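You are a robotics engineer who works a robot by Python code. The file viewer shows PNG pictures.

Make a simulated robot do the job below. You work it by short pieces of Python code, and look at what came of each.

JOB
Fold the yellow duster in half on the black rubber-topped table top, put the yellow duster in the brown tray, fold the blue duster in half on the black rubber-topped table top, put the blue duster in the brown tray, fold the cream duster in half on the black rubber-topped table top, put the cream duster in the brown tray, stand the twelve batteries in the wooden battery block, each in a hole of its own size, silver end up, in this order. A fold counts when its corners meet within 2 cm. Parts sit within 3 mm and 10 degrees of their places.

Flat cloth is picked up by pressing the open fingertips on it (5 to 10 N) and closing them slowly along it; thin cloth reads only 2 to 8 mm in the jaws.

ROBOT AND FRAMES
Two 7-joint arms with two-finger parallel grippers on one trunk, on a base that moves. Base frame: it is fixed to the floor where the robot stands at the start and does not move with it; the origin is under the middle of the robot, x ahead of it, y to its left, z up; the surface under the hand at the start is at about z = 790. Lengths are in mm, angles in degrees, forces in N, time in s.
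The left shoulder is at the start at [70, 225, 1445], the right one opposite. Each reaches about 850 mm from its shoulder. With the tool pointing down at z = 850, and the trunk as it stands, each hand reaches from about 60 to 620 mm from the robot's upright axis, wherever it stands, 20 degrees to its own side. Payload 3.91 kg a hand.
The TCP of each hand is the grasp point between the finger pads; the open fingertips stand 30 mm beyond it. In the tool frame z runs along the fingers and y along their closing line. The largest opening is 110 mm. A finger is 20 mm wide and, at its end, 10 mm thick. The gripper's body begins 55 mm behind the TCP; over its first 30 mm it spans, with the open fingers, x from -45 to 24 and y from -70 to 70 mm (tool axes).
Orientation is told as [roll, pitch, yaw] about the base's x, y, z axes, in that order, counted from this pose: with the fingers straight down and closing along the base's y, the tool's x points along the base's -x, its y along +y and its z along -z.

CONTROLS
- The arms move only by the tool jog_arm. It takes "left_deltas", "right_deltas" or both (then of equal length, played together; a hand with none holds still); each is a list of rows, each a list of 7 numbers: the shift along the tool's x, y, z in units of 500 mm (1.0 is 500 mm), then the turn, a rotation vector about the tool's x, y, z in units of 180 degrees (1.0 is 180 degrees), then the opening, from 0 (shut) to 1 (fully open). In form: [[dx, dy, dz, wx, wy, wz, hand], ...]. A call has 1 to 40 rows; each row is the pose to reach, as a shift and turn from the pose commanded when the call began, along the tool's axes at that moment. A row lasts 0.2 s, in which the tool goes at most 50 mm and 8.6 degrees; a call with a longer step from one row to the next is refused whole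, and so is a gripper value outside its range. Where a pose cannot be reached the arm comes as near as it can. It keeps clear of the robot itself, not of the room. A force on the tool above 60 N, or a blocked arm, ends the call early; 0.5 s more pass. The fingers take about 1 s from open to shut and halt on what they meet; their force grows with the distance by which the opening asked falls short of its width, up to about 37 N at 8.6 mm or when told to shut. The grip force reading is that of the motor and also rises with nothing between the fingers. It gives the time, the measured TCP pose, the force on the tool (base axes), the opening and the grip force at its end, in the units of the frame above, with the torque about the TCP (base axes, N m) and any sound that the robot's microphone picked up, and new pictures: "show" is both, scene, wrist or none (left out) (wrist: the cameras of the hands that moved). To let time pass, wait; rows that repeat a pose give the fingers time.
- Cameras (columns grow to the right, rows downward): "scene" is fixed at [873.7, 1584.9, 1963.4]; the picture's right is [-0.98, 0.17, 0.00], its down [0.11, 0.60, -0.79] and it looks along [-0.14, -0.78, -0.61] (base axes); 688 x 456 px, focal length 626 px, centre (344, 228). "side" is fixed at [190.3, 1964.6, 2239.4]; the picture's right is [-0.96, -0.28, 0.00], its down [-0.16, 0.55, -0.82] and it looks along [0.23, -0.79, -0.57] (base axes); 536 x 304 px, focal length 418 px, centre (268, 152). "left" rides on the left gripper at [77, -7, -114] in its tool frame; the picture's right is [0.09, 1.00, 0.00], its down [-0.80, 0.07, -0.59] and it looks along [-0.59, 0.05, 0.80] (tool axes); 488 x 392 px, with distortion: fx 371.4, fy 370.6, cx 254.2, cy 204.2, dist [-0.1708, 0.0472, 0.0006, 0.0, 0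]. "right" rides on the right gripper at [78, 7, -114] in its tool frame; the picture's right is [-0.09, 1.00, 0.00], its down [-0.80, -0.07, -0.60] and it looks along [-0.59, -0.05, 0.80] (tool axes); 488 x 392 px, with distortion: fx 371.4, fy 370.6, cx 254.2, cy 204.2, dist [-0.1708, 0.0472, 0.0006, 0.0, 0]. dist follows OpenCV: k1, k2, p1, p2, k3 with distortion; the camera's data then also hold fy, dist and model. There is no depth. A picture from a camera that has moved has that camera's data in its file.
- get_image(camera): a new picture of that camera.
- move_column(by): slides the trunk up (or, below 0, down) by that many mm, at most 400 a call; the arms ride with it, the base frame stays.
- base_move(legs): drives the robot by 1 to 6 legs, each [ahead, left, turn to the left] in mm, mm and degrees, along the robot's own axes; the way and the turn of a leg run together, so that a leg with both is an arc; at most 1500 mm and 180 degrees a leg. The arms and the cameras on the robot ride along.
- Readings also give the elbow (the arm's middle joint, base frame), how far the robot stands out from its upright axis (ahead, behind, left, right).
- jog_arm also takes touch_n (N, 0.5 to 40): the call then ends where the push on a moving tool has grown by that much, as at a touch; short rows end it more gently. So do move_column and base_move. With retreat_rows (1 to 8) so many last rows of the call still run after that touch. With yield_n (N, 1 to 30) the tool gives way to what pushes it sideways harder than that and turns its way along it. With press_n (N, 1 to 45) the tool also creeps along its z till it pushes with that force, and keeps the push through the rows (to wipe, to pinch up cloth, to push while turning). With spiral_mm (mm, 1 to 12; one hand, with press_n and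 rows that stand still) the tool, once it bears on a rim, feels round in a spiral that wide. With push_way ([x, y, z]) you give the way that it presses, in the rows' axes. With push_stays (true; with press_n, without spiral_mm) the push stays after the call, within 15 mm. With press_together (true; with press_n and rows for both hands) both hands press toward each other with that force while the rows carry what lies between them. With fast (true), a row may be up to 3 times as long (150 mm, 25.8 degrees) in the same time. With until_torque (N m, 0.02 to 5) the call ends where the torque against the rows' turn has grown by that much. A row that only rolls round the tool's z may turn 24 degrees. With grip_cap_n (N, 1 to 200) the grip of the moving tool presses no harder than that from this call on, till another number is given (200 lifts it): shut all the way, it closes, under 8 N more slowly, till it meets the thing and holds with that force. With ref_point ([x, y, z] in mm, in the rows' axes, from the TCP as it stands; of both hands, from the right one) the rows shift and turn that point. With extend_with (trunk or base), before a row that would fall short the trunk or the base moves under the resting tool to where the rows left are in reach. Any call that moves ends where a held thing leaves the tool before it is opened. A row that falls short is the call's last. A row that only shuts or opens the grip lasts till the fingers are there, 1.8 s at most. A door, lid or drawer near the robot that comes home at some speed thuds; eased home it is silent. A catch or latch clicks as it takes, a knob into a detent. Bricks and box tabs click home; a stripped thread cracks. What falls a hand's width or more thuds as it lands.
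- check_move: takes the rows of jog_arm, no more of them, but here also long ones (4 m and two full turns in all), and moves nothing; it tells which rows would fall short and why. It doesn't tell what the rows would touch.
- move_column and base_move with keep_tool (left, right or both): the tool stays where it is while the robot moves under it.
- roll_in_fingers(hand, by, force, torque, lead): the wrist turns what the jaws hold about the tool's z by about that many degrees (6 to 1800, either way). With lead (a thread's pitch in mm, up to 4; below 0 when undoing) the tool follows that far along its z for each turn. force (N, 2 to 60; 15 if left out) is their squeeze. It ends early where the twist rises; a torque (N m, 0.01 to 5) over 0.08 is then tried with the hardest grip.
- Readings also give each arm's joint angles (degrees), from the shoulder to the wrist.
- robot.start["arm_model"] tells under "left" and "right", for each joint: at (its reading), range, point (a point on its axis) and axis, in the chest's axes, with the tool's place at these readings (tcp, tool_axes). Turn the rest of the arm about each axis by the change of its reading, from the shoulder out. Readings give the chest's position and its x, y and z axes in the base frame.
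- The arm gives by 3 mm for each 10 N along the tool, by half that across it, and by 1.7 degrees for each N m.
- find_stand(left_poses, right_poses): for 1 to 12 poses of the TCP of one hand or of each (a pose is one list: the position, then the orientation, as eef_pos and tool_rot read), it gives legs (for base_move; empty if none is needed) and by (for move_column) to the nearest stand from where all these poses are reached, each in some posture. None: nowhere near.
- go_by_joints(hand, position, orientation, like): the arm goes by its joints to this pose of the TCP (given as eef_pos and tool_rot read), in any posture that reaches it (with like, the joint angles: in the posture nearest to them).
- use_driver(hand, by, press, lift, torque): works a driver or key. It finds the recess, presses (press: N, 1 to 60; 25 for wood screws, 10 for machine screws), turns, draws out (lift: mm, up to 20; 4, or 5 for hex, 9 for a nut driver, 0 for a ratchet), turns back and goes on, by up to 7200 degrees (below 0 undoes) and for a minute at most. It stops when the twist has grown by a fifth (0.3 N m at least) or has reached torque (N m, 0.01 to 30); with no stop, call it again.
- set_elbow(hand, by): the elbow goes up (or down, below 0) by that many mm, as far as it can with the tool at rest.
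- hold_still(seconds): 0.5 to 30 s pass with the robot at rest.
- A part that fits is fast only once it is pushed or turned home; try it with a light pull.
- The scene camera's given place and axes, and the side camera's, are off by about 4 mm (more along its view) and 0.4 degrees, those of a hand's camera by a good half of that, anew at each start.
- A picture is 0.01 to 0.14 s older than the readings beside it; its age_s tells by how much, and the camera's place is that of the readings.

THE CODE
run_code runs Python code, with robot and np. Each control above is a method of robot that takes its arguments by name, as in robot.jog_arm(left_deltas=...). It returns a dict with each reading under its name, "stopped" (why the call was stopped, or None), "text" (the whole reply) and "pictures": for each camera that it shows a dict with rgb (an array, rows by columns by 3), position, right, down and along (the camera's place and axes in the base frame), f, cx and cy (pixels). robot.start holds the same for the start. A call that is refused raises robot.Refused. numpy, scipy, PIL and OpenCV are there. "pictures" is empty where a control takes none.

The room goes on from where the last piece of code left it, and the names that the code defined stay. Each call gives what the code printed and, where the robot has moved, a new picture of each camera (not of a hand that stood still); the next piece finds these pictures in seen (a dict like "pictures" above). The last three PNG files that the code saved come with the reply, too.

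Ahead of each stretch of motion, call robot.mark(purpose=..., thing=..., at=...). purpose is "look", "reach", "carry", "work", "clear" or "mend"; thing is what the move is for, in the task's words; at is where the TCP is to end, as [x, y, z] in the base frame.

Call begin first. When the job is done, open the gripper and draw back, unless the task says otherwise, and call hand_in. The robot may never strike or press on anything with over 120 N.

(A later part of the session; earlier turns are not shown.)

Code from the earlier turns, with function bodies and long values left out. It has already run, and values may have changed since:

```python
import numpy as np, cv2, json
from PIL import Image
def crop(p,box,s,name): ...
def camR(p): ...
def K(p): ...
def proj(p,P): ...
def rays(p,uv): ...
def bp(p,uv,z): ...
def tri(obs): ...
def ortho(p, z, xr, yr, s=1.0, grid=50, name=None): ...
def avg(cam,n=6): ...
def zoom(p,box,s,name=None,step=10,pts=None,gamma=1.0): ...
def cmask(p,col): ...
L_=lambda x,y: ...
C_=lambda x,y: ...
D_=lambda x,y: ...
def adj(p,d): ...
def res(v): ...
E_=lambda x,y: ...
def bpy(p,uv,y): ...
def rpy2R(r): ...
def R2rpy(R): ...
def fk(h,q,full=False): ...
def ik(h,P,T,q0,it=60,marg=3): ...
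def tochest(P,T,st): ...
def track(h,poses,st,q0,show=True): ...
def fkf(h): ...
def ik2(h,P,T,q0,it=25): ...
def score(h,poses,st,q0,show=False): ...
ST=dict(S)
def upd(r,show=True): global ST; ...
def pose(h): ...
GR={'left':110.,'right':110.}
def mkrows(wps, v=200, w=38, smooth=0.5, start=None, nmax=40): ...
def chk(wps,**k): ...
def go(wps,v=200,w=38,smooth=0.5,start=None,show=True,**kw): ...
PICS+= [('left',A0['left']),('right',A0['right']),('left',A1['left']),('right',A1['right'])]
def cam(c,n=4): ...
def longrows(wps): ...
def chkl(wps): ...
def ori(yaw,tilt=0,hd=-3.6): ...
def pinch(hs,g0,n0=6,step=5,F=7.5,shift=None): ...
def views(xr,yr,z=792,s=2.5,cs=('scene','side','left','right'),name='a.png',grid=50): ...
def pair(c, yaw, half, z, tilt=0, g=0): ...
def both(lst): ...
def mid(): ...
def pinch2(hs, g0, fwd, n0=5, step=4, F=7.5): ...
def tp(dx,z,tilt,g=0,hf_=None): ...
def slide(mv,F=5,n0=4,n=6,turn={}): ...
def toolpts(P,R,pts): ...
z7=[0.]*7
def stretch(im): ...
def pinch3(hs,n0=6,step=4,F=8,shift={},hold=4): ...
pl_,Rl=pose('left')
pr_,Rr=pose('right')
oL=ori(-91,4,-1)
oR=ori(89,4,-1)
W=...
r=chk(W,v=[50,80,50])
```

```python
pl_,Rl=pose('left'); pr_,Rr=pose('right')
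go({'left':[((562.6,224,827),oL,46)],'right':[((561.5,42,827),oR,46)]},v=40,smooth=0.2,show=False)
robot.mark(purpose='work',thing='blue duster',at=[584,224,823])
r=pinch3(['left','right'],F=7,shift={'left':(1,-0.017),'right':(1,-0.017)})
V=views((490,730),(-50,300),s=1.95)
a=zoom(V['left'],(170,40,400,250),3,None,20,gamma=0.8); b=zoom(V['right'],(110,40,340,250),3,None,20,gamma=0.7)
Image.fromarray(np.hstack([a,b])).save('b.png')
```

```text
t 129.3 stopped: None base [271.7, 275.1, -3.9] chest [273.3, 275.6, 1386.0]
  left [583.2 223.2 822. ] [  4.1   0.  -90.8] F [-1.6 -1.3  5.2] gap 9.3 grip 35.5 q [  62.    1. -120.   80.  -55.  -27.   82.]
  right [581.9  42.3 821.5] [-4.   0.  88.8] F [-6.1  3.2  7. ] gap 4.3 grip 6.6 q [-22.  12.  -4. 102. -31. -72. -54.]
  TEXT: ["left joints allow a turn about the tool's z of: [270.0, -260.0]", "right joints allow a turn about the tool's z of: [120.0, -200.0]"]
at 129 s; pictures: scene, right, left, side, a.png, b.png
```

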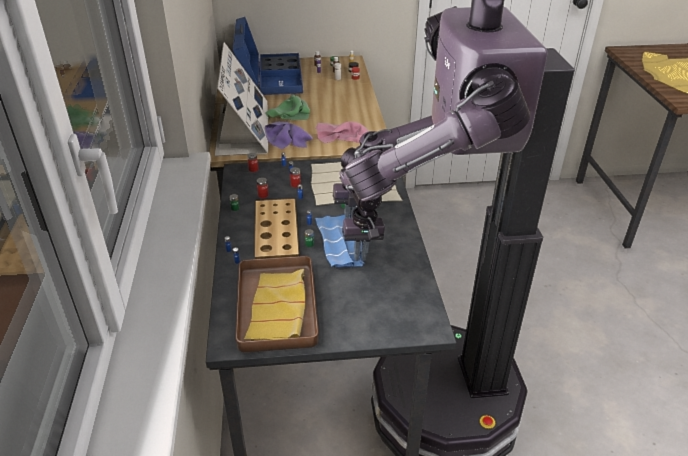

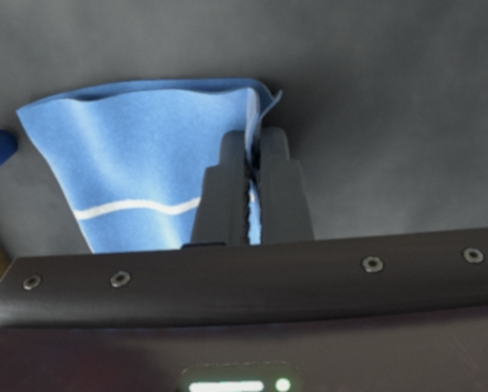

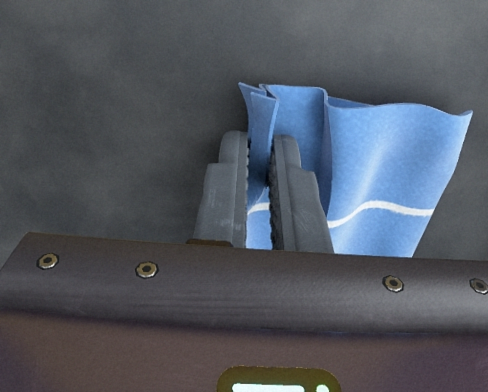

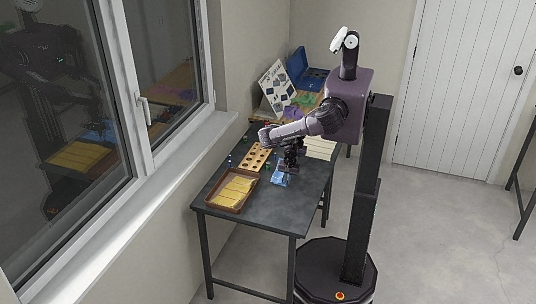

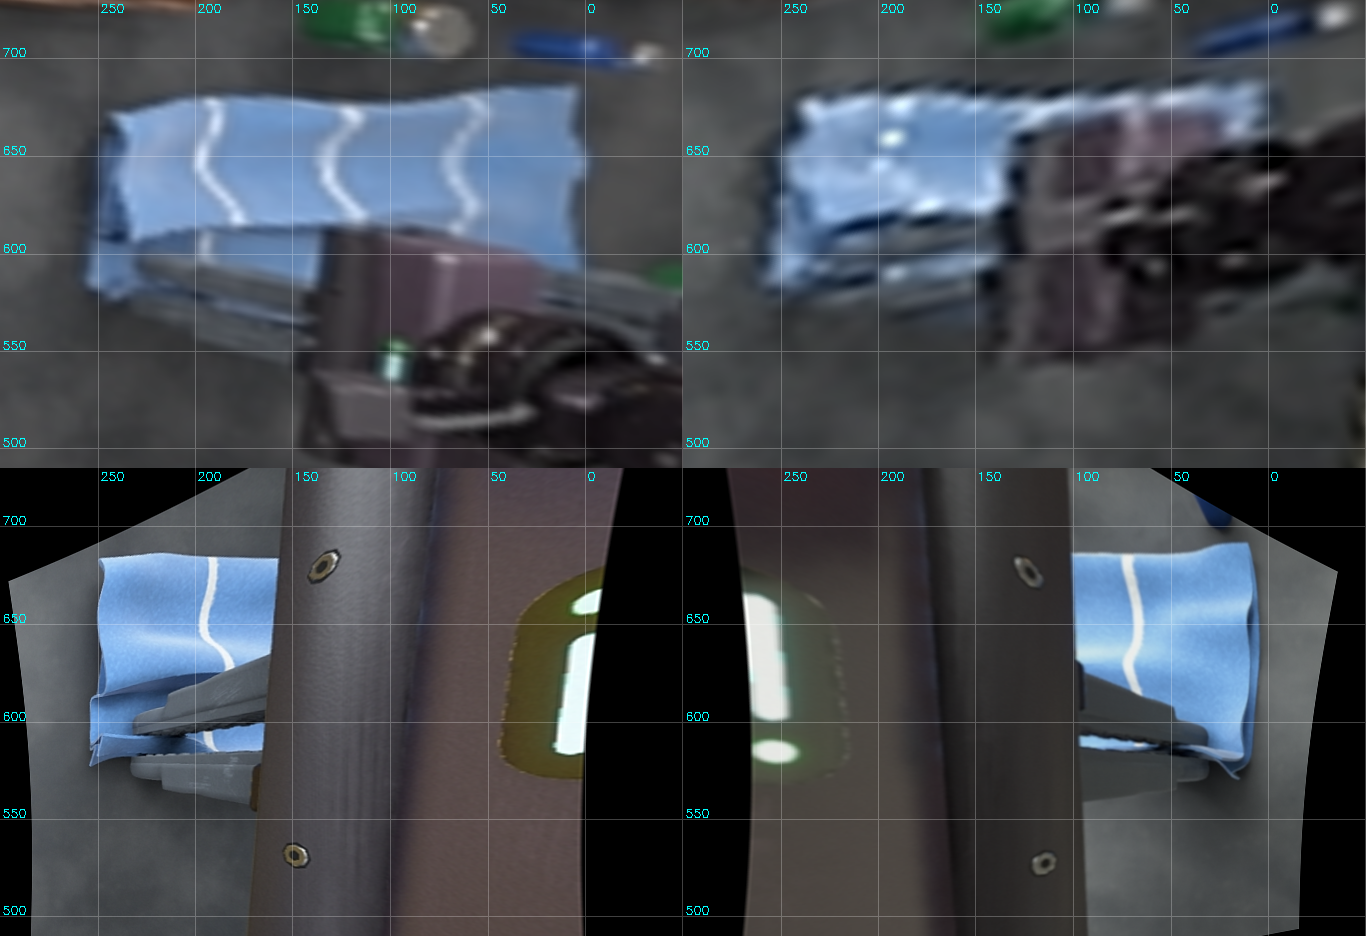

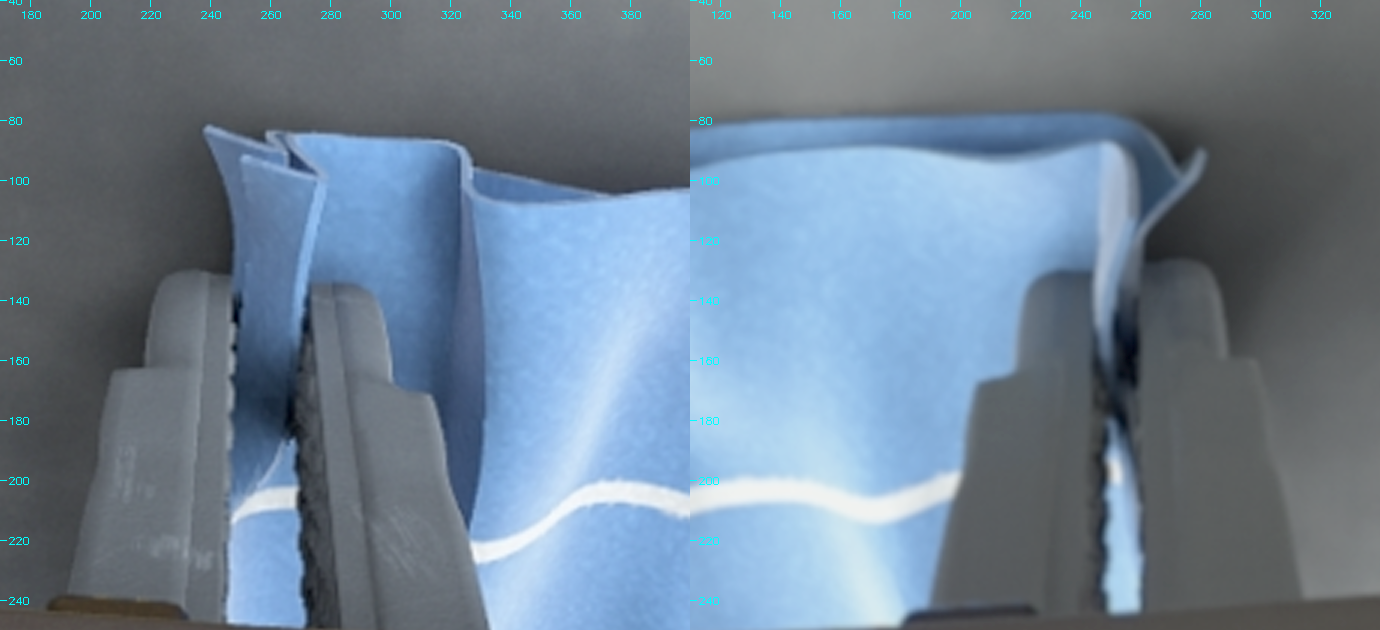

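```python
c,yw_,hf=mid(); print(c,yw_,hf)
W=both([pair(c[:2]+[0,0],-1,hf,850,4),pair(c[:2]+[15,12],-1,hf,925,4),pair((625,215),-2,hf,975,6)])
r=chk(W,v=100)
if 'every row' in r['text']:
    robot.mark(purpose='carry',thing='blue duster',at=[812,467,836])
    go(W,v=[50,90,120])
    V={c:cam(c,6) for c in ['scene','side','left','right']}
    a=zoom(V['left'],(180,10,340,190),4,None,20,gamma=0.8); b=zoom(V['right'],(180,10,340,190),4,None,20,gamma=0.7)
    Image.fromarray(np.hstack([a,b])).save('a.png')
```

```text
[582.55 132.75 821.75] -0.4117370437318078 90.452335514347
rows 13 check: every row is in reach
t 133.2 stopped: None base [271.8, 275.0, -3.9] chest [276.8, 276.2, 1385.1]
  left [629.1 306.6 972.2] [  5.9  -0.3 -92.1] F [ 3.8 -1.  -0.2] gap 9.2 grip 35.5 q [  79.   23. -109.  111.  -71.  -24.   88.]
  right [622.1 124.  972.3] [-5.9  0.2 88.4] F [-0.7  4.3 -0.1] gap 3.8 grip 4.1 q [ -17.   -4.   -7.  120.  -38. -100.  -50.]
  TEXT: ["left joints allow a turn about the tool's z of: [280.0, -90.0]", "right joints allow a turn about the tool's z of: [30.0, -40.0]"]
at 133 s; pictures: scene, right, left, side, a.png
```

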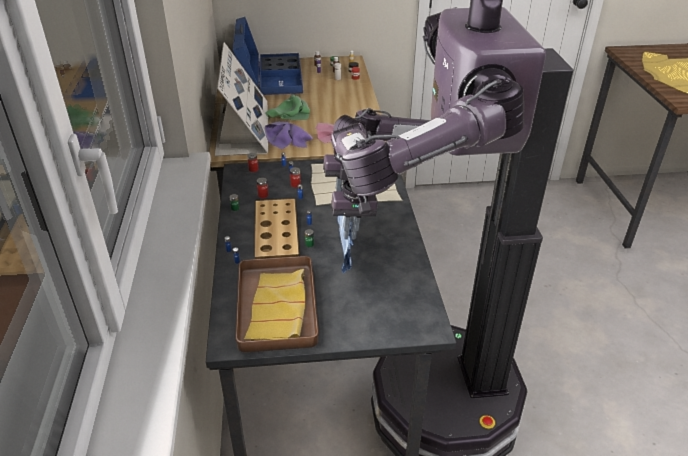

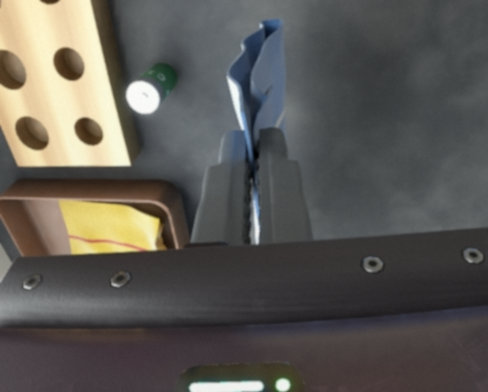

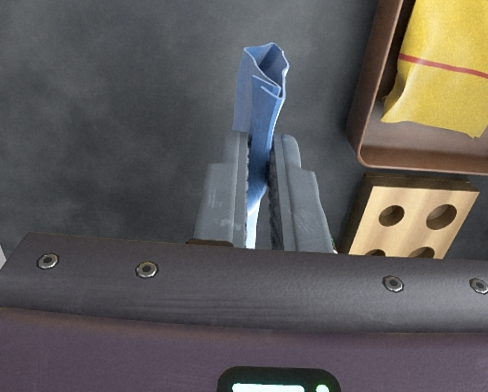

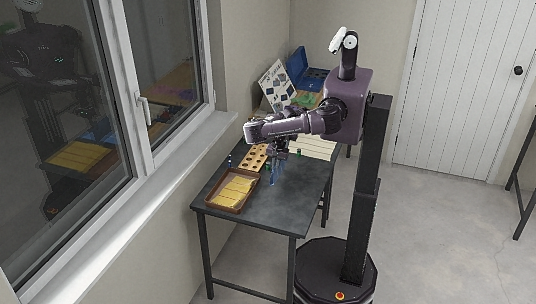

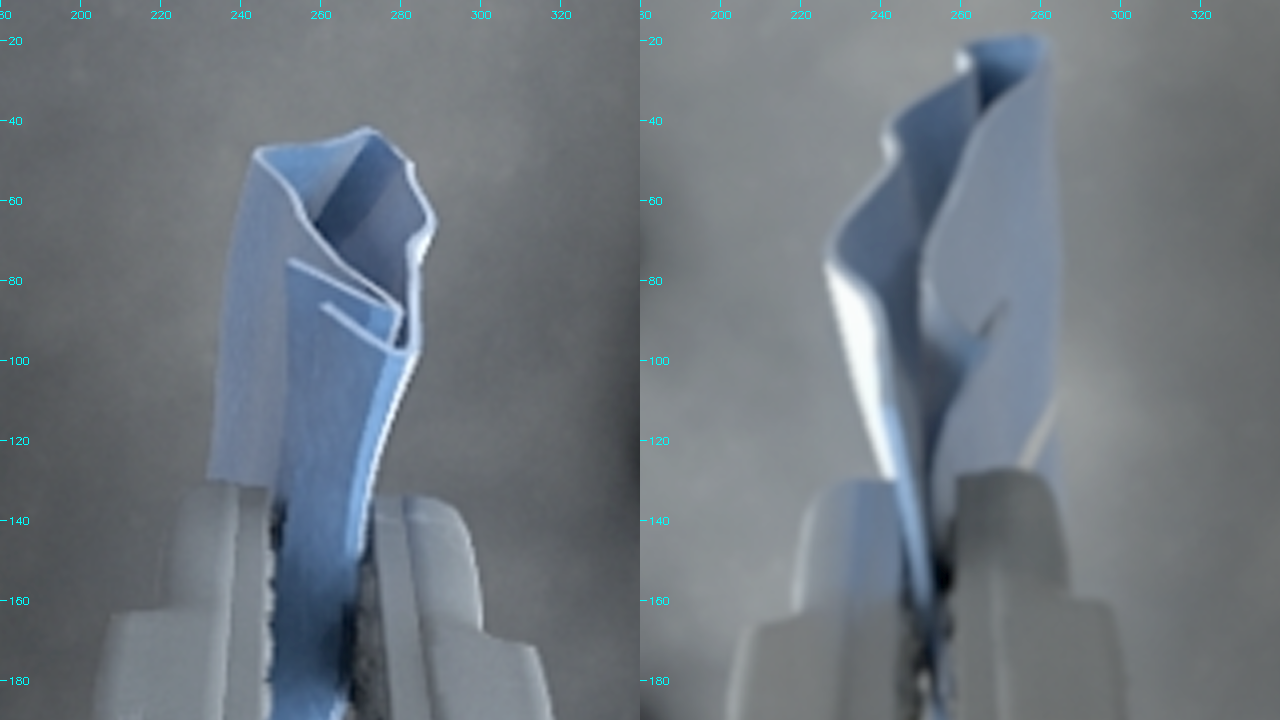

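```python
print(tri([(V['left'],(258,46)),(V['scene'],(346,271))]))
c,yw_,hf=mid(); print(c,yw_,hf); hf=90.6
W=both([pair((665,330),-3,hf,985,8),tp(-70,987,12),tp(59,980,15),tp(59,950,15),tp(33,925,13),tp(-5,885,9),tp(-29,852,6),tp(-36,839,4)])
vv=[150,150,130,70,80,90,80,50]
r=chk(W,v=vv)
if 'every row' in r['text']:
    go(W,v=vv)
    V=views((730,960),(215,545),z=802,s=2.1)
```

```text
(array([643.87419483, 329.03092747, 843.65543298]), [array([-0.3, -0.1]), array([-0.1, -0. ])])
[625.6  215.3  972.25] -2.1953678022139256 91.36706189869521
rows 27 check: every row is in reach
t 139.0 stopped: None base [271.8, 275.1, -3.9] chest [278.8, 277.7, 1384.9]
  left [809.  468.5 840. ] [  4.3  -0.1 -93.5] F [ 1.2 -1.8  2.8] gap 6.9 grip 26.3 q [  70.   30. -116.   66.  -47.   -5.   39.]
  right [798.6 287.4 840. ] [-4.2 -0.3 86.3] F [2.2 5.8 0.1] gap 3.8 grip 3.8 q [ 31. -10. -35.  44. -24. -70. -32.]
  TEXT: ["left joints allow a turn about the tool's z of: [230.0, -300.0]", "right joints allow a turn about the tool's z of: [0.0, -250.0]"]
at 139 s; pictures: scene, right, left, side, a.png
```

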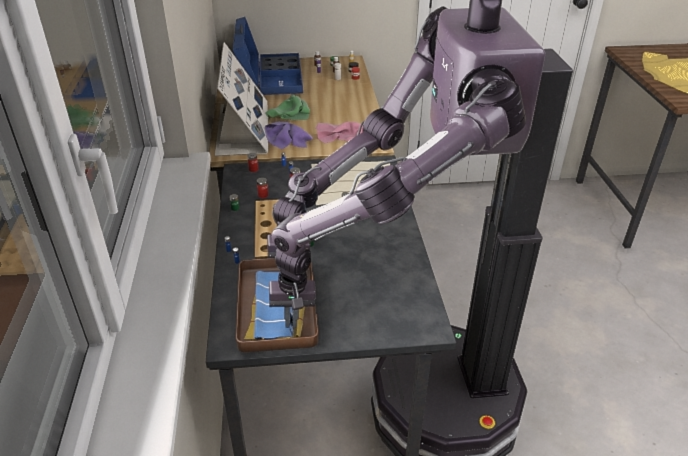

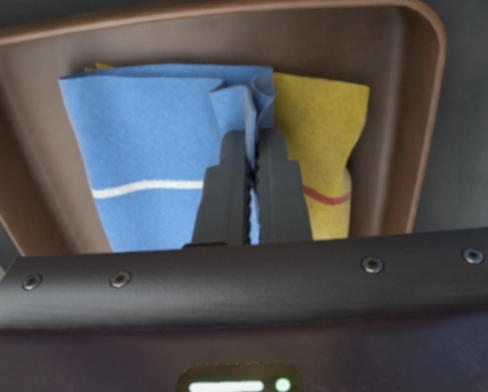

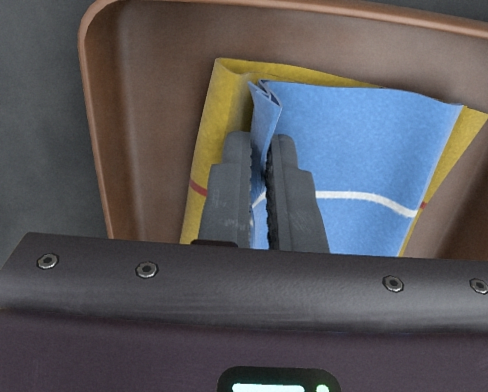

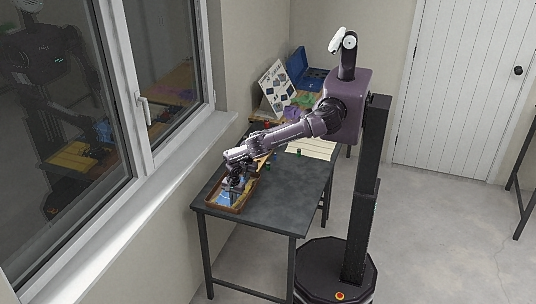

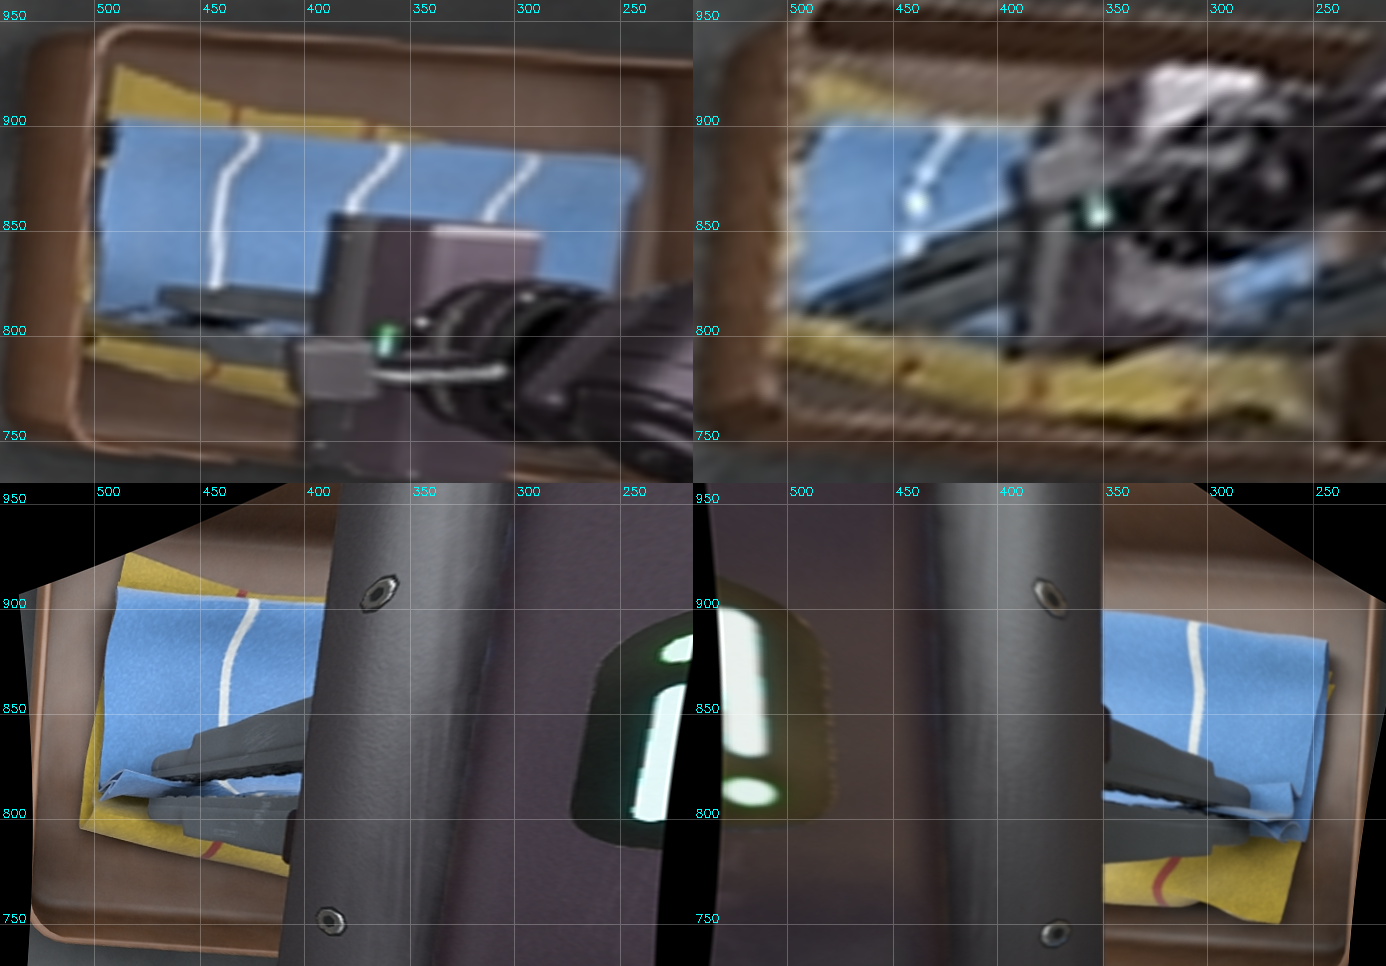

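```python
robot.mark(purpose='clear',thing='blue duster',at=[795,469,890])
W=both([tp(-46,842,2,40),tp(-48,890,0,50)])
go(W,v=[15,60],smooth=0.3)
V=views((730,960),(215,545),z=802,s=2.1)
a=zoom(V['left'],(170,10,370,190),3.4,None,20,gamma=0.8); b=zoom(V['right'],(150,10,350,190),3.4,None,20,gamma=0.7)
Image.fromarray(np.hstack([a,b])).save('b.png')
```

```text
t 142.4 stopped: None base [271.8, 275.1, -3.9] chest [279.2, 277.9, 1385.2]
  left [797.  467.9 890.1] [  0.    0.2 -93.5] F [ 0.4  1.7 -0.1] gap 50.1 grip 0.1 q [  77.   33. -115.   74.  -56.   -2.   43.]
  right [785.8 287.6 890.8] [-0.2  0.1 86.3] F [1.6 1.7 0.6] gap 50.2 grip 0.1 q [ 31. -10. -28.  52. -43. -82. -18.]
  TEXT: ["left joints allow a turn about the tool's z of: [230.0, -150.0]", "right joints allow a turn about the tool's z of: [0.0, -250.0]"]
at 142 s; pictures: scene, right, left, side, a.png, b.png
```

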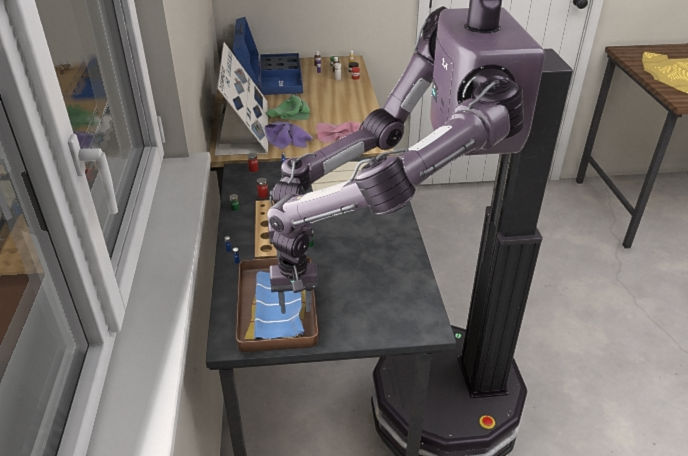

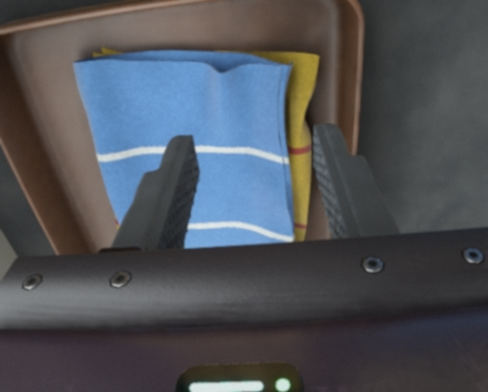

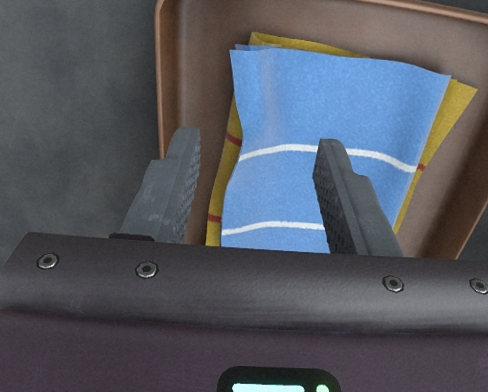

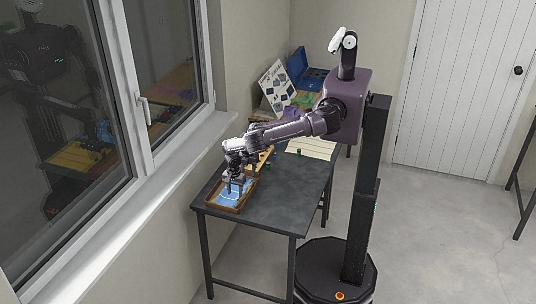

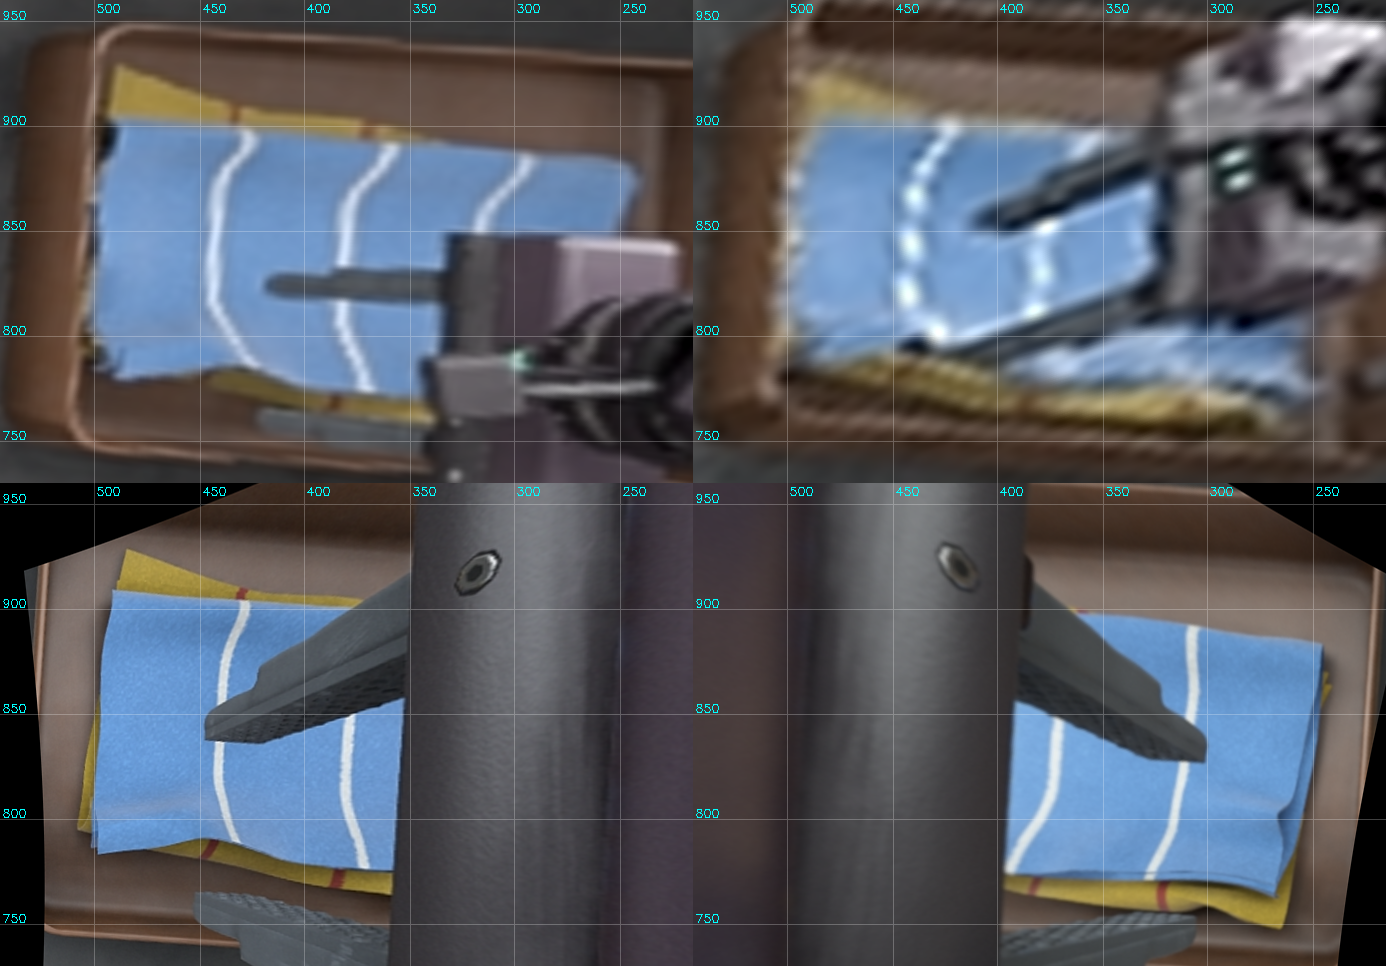

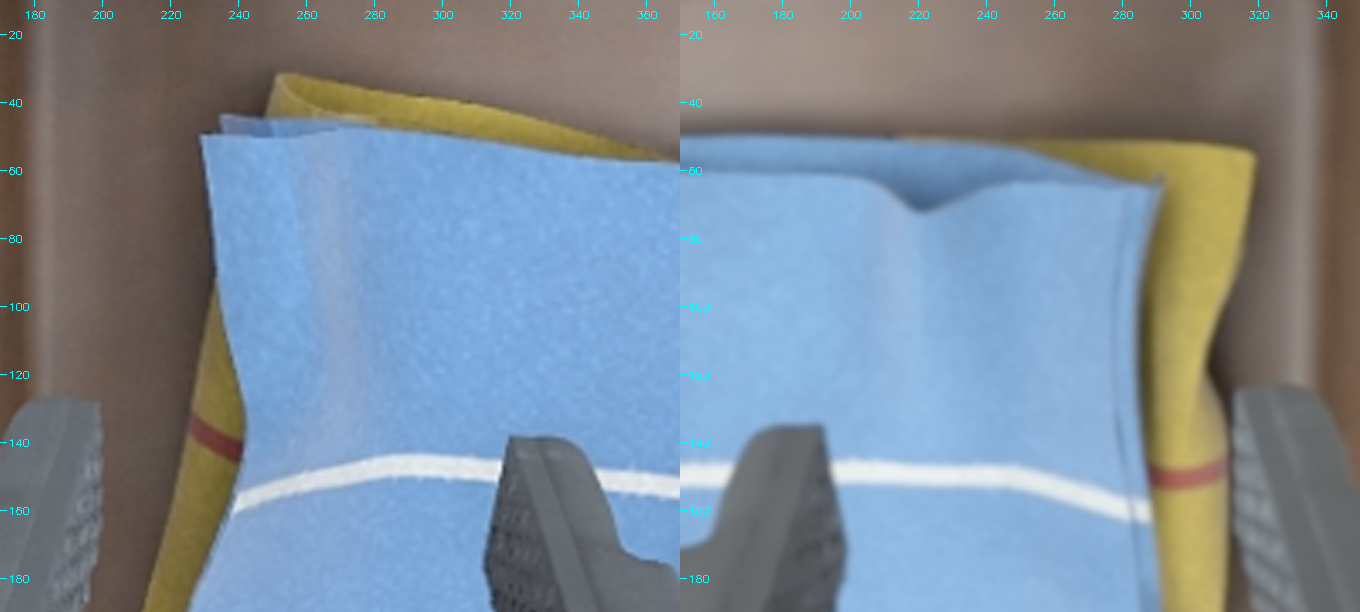

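```python
def snap(tag,cs=('left','right'),n=6):
    out={}
    for c in cs:
        p=avg(c,n); p['tcp']=pose(c); p['gap']=ST[c+'_finger_gap']; p['tag']=tag; PICS.append((c,p)); out[c]=p
    return out
robot.mark(purpose='reach',thing='cream duster',at=[530,-88,827])
upd(robot.base_move(legs=[[-6,-301,0]]))
B1=snap('B1')
```

```text
t 145.8 stopped: None base [249.1, -22.8, -3.6] chest [254.0, -24.5, 1384.9]
  left [771.4 166.7 890.9] [  0.    0.3 -93.4] F [0.9 0.7 1.1] gap 50.1 grip 0.0 q [  77.   33. -115.   74.  -56.   -2.   43.]
  right [760.4 -14.4 890.4] [-0.2  0.1 86.4] F [ 0.5  2.7 -2.4] gap 50.2 grip 0.1 q [ 37.  -9. -34.  46. -58. -75.  -1.]
at 146 s; pictures: scene, right, left, side
```

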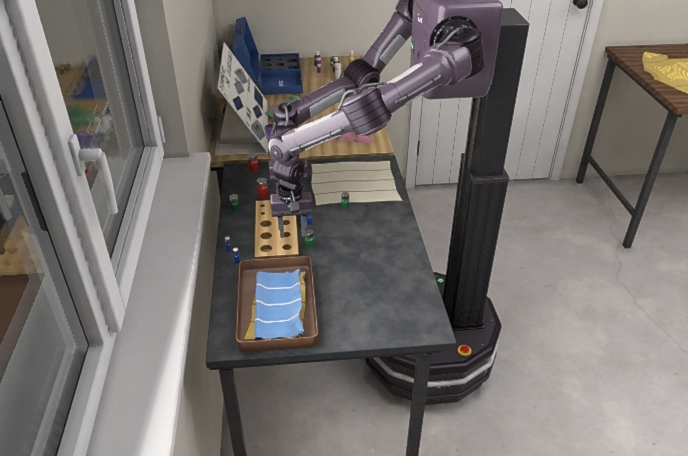

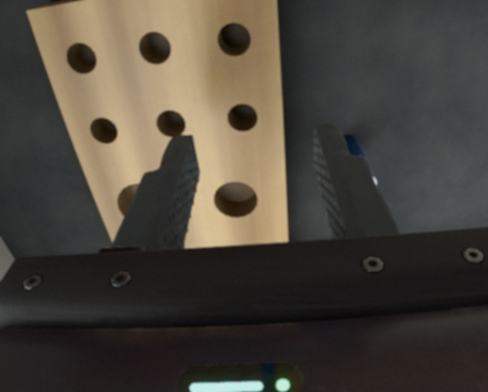

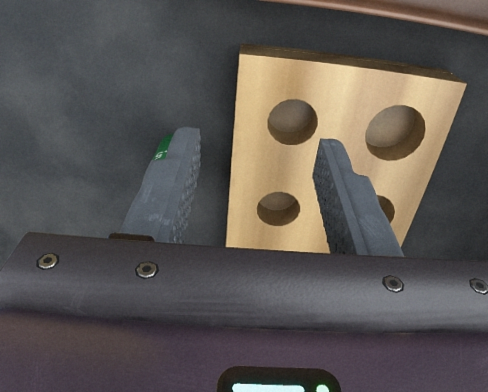

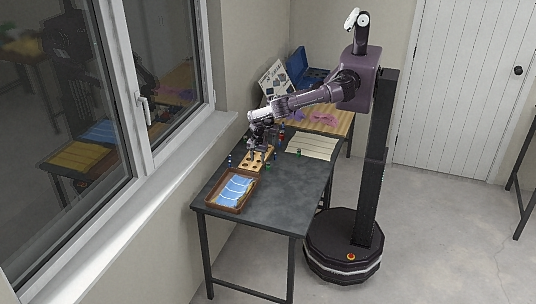

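```python
cyw=-3.8; cc=np.array([523.9,-186.]); cf=np.array([np.cos(np.radians(cyw)),np.sin(np.radians(cyw))])
seq=[pair((700,0),cyw,94,903,0,50),pair(cc+[8,6],cyw,97.5,900,0,50),pair(cc,cyw,97.5,865,0,50),pair(cc,cyw,97.5,827,0,50)]
chkl(both(seq+[pair(cc+[0,-8],cyw,97.5,848),pair(cc+[-45,-10],cyw,97.5,965)]))
W=both(seq); r=chk(W,v=[200,200,120,70])
if 'every row' in r['text']:
    go(W,v=[200,200,120,70])
    V=views((350,710),(-370,-10),s=1.9)
```

```text
every row is in reach
rows 16 check: every row is in reach
t 149.9 stopped: None base [249.0, -22.8, -3.6] chest [250.9, -26.3, 1384.6]
  left [529.9 -87.9 826.9] [ -0.2   0.  -93.8] F [ 1.6 -0.4  2. ] gap 50.1 grip 0.1 q [  59.    1. -116.   82.  -59.  -27.   80.]
  right [ 517.  -282.4  826.6] [-0.2  0.  86.4] F [ 0.5  1.7 -0.8] gap 50.2 grip 0.0 q [-25.  16.   1. 104. -52. -72. -34.]
  TEXT: ["left joints allow a turn about the tool's z of: [280.0, -260.0]", "right joints allow a turn about the tool's z of: [170.0, -190.0]"]
at 150 s; pictures: scene, right, left, side, a.png
```

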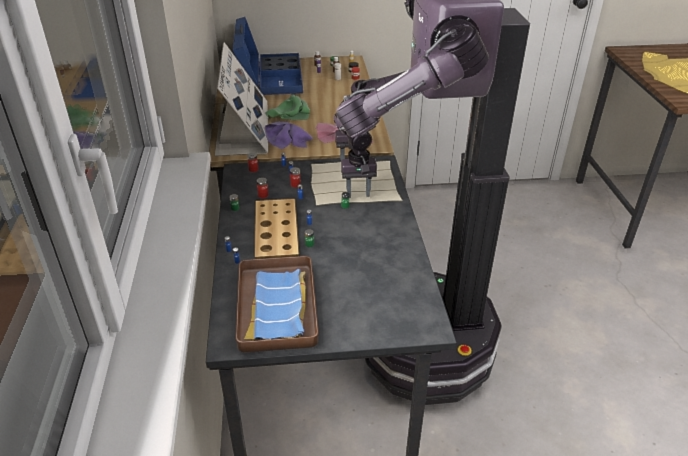

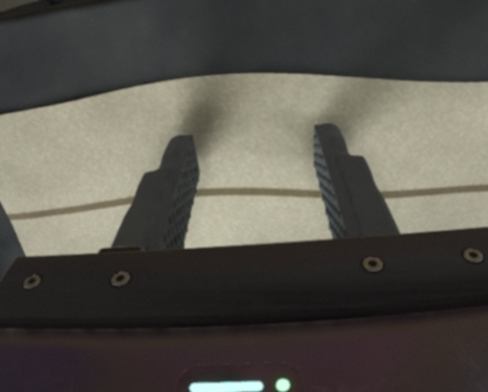

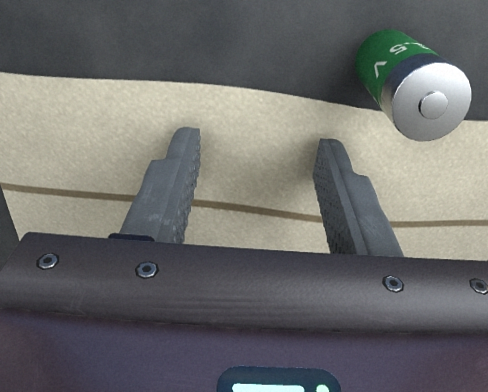

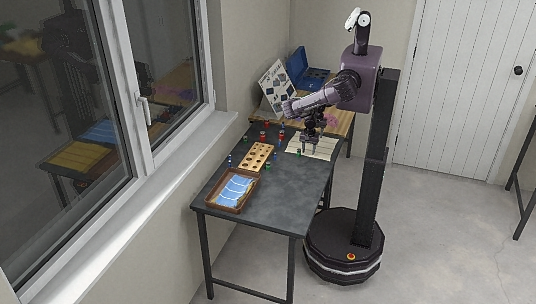

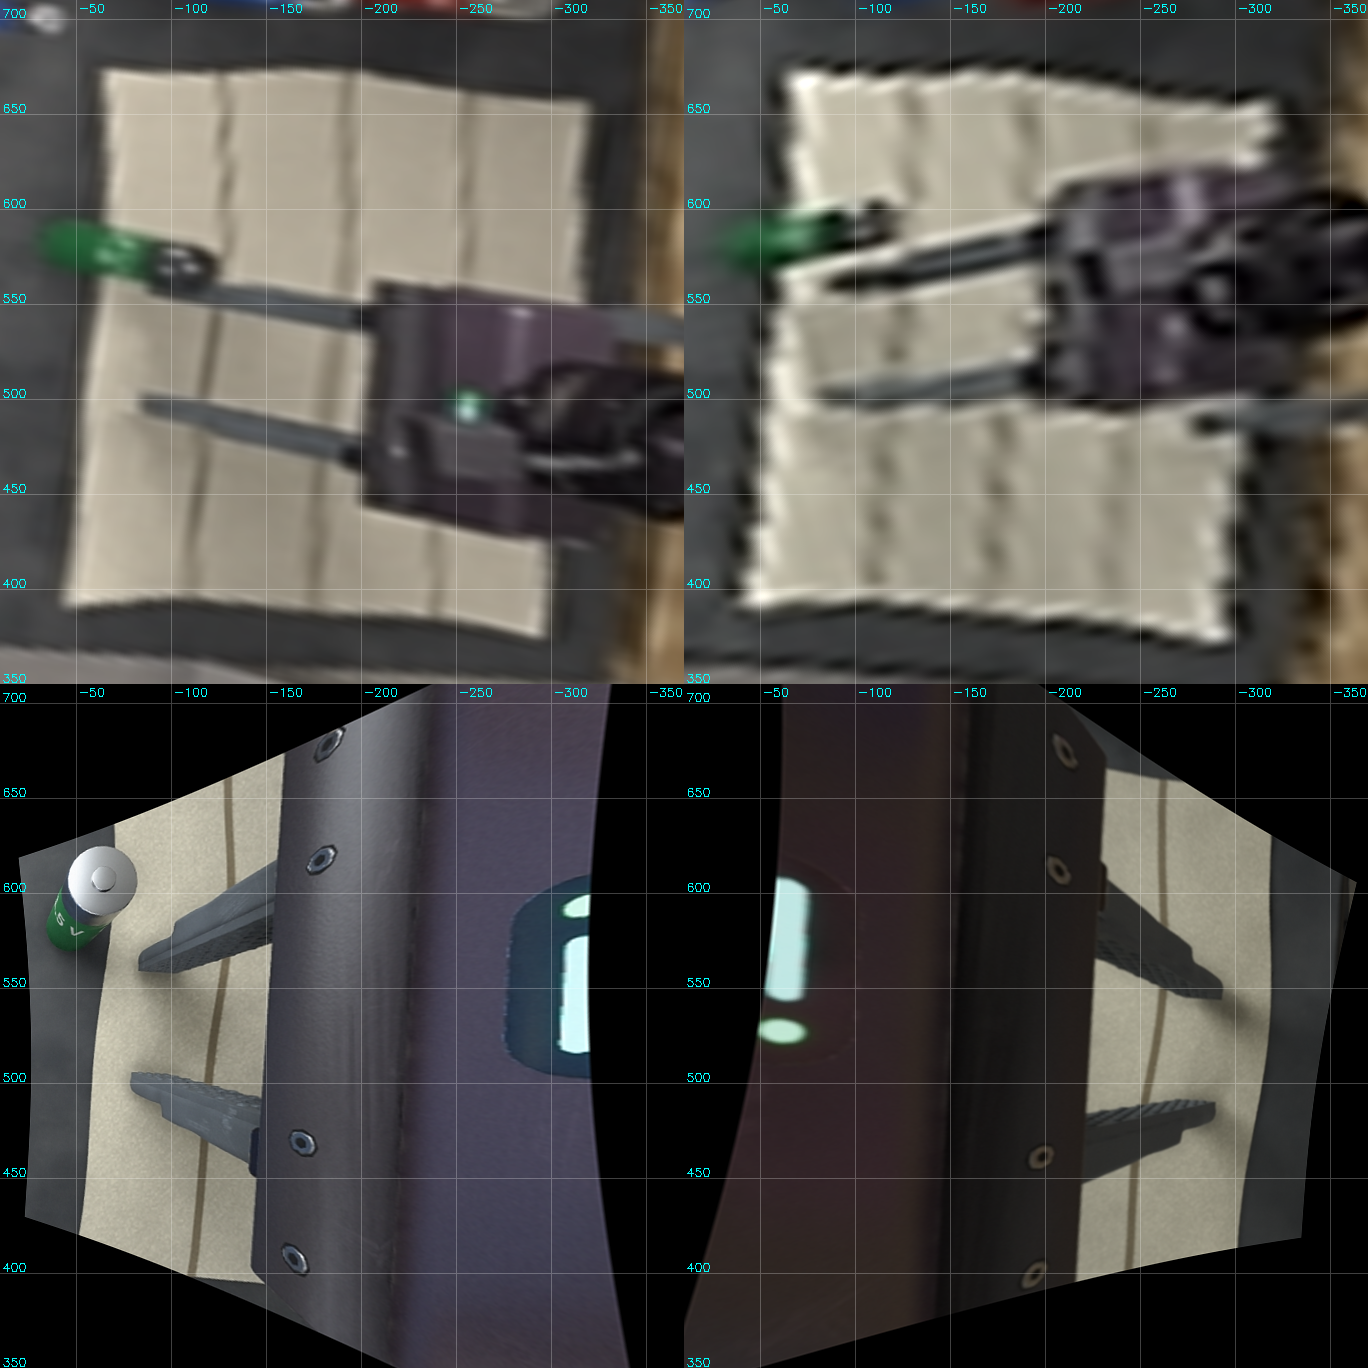

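```python
B2=snap('B2',n=4)
robot.mark(purpose='work',thing='cream duster',at=[530,-88,821])
r=pinch3(['left','right'],n0=7,F=8.5,hold=3)
V=views((350,710),(-370,-10),s=1.9)
```

```text
t 160.9 stopped: None base [249.0, -22.8, -3.6] chest [249.5, -25.5, 1384.7]
  left [530.9 -88.  821.9] [  0.3   0.3 -93.8] F [ 1.7 -2.3  7.4] gap 2.4 grip 35.0 q [  58.    0. -116.   80.  -59.  -27.   80.]
  right [ 517.9 -282.4  821.4] [ 0.   0.  86.4] F [-1.6  1.9  9.7] gap 5.2 grip 4.8 q [-24.  16.   0. 103. -51. -71. -34.]
  TEXT: ["left joints allow a turn about the tool's z of: [270.0, -260.0]", "right joints allow a turn about the tool's z of: [160.0, -190.0]"]
at 161 s; pictures: scene, right, left, side, a.png
```

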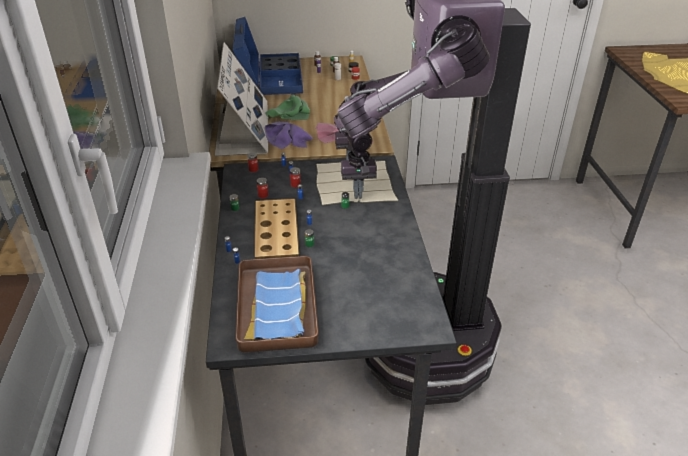

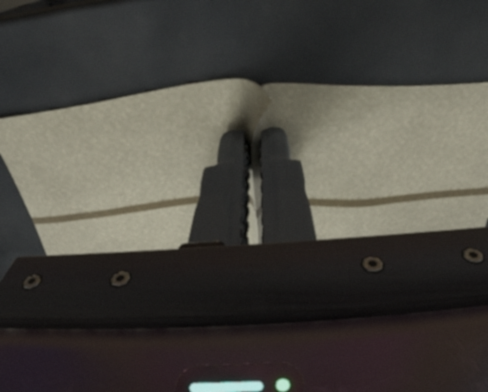

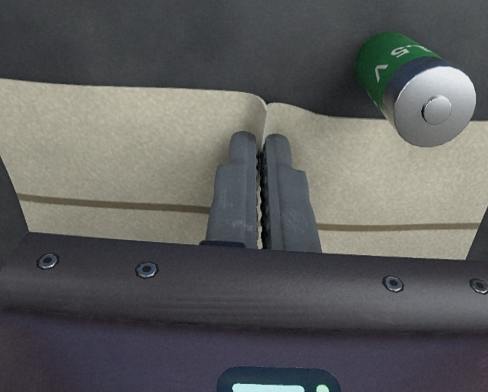

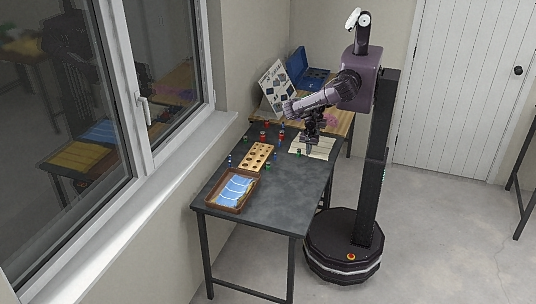

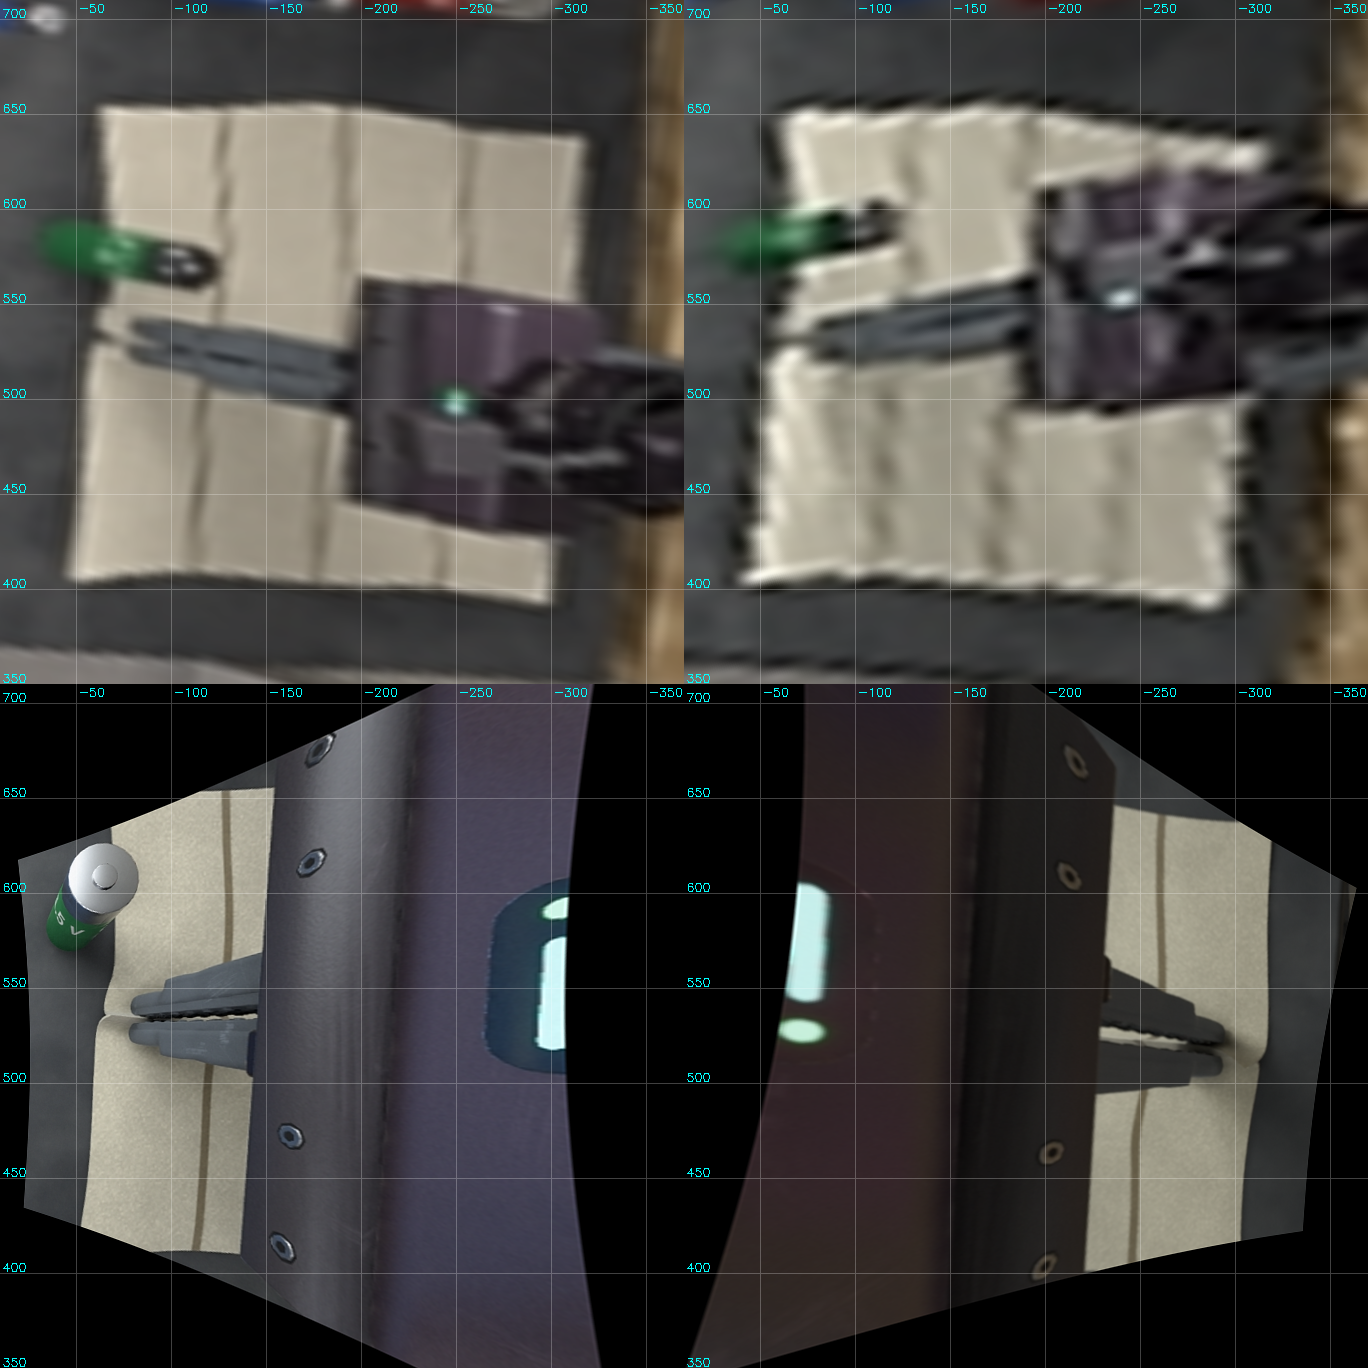

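```python
upd(robot.jog_arm(right_deltas=[z7,z7],grip_cap_n=25))
```

```text
t 162.1 stopped: None base [249.0, -22.8, -3.6] chest [249.8, -25.8, 1384.7]
  left [530.9 -88.1 821.9] [  0.3   0.3 -93.8] F [ 1.6 -1.1  7.4] gap 2.4 grip 34.8 q [  58.    0. -116.   80.  -59.  -27.   80.]
  right [ 517.2 -282.4  821.4] [ 0.1 -0.1 86.3] F [-0.3  2.   8.3] gap 2.2 grip 22.4 q [-24.  16.   1. 103. -51. -71. -34.]
  TEXT: ["right joints allow a turn about the tool's z of: [160.0, -190.0]"]
at 162 s; pictures: scene, right, side
```

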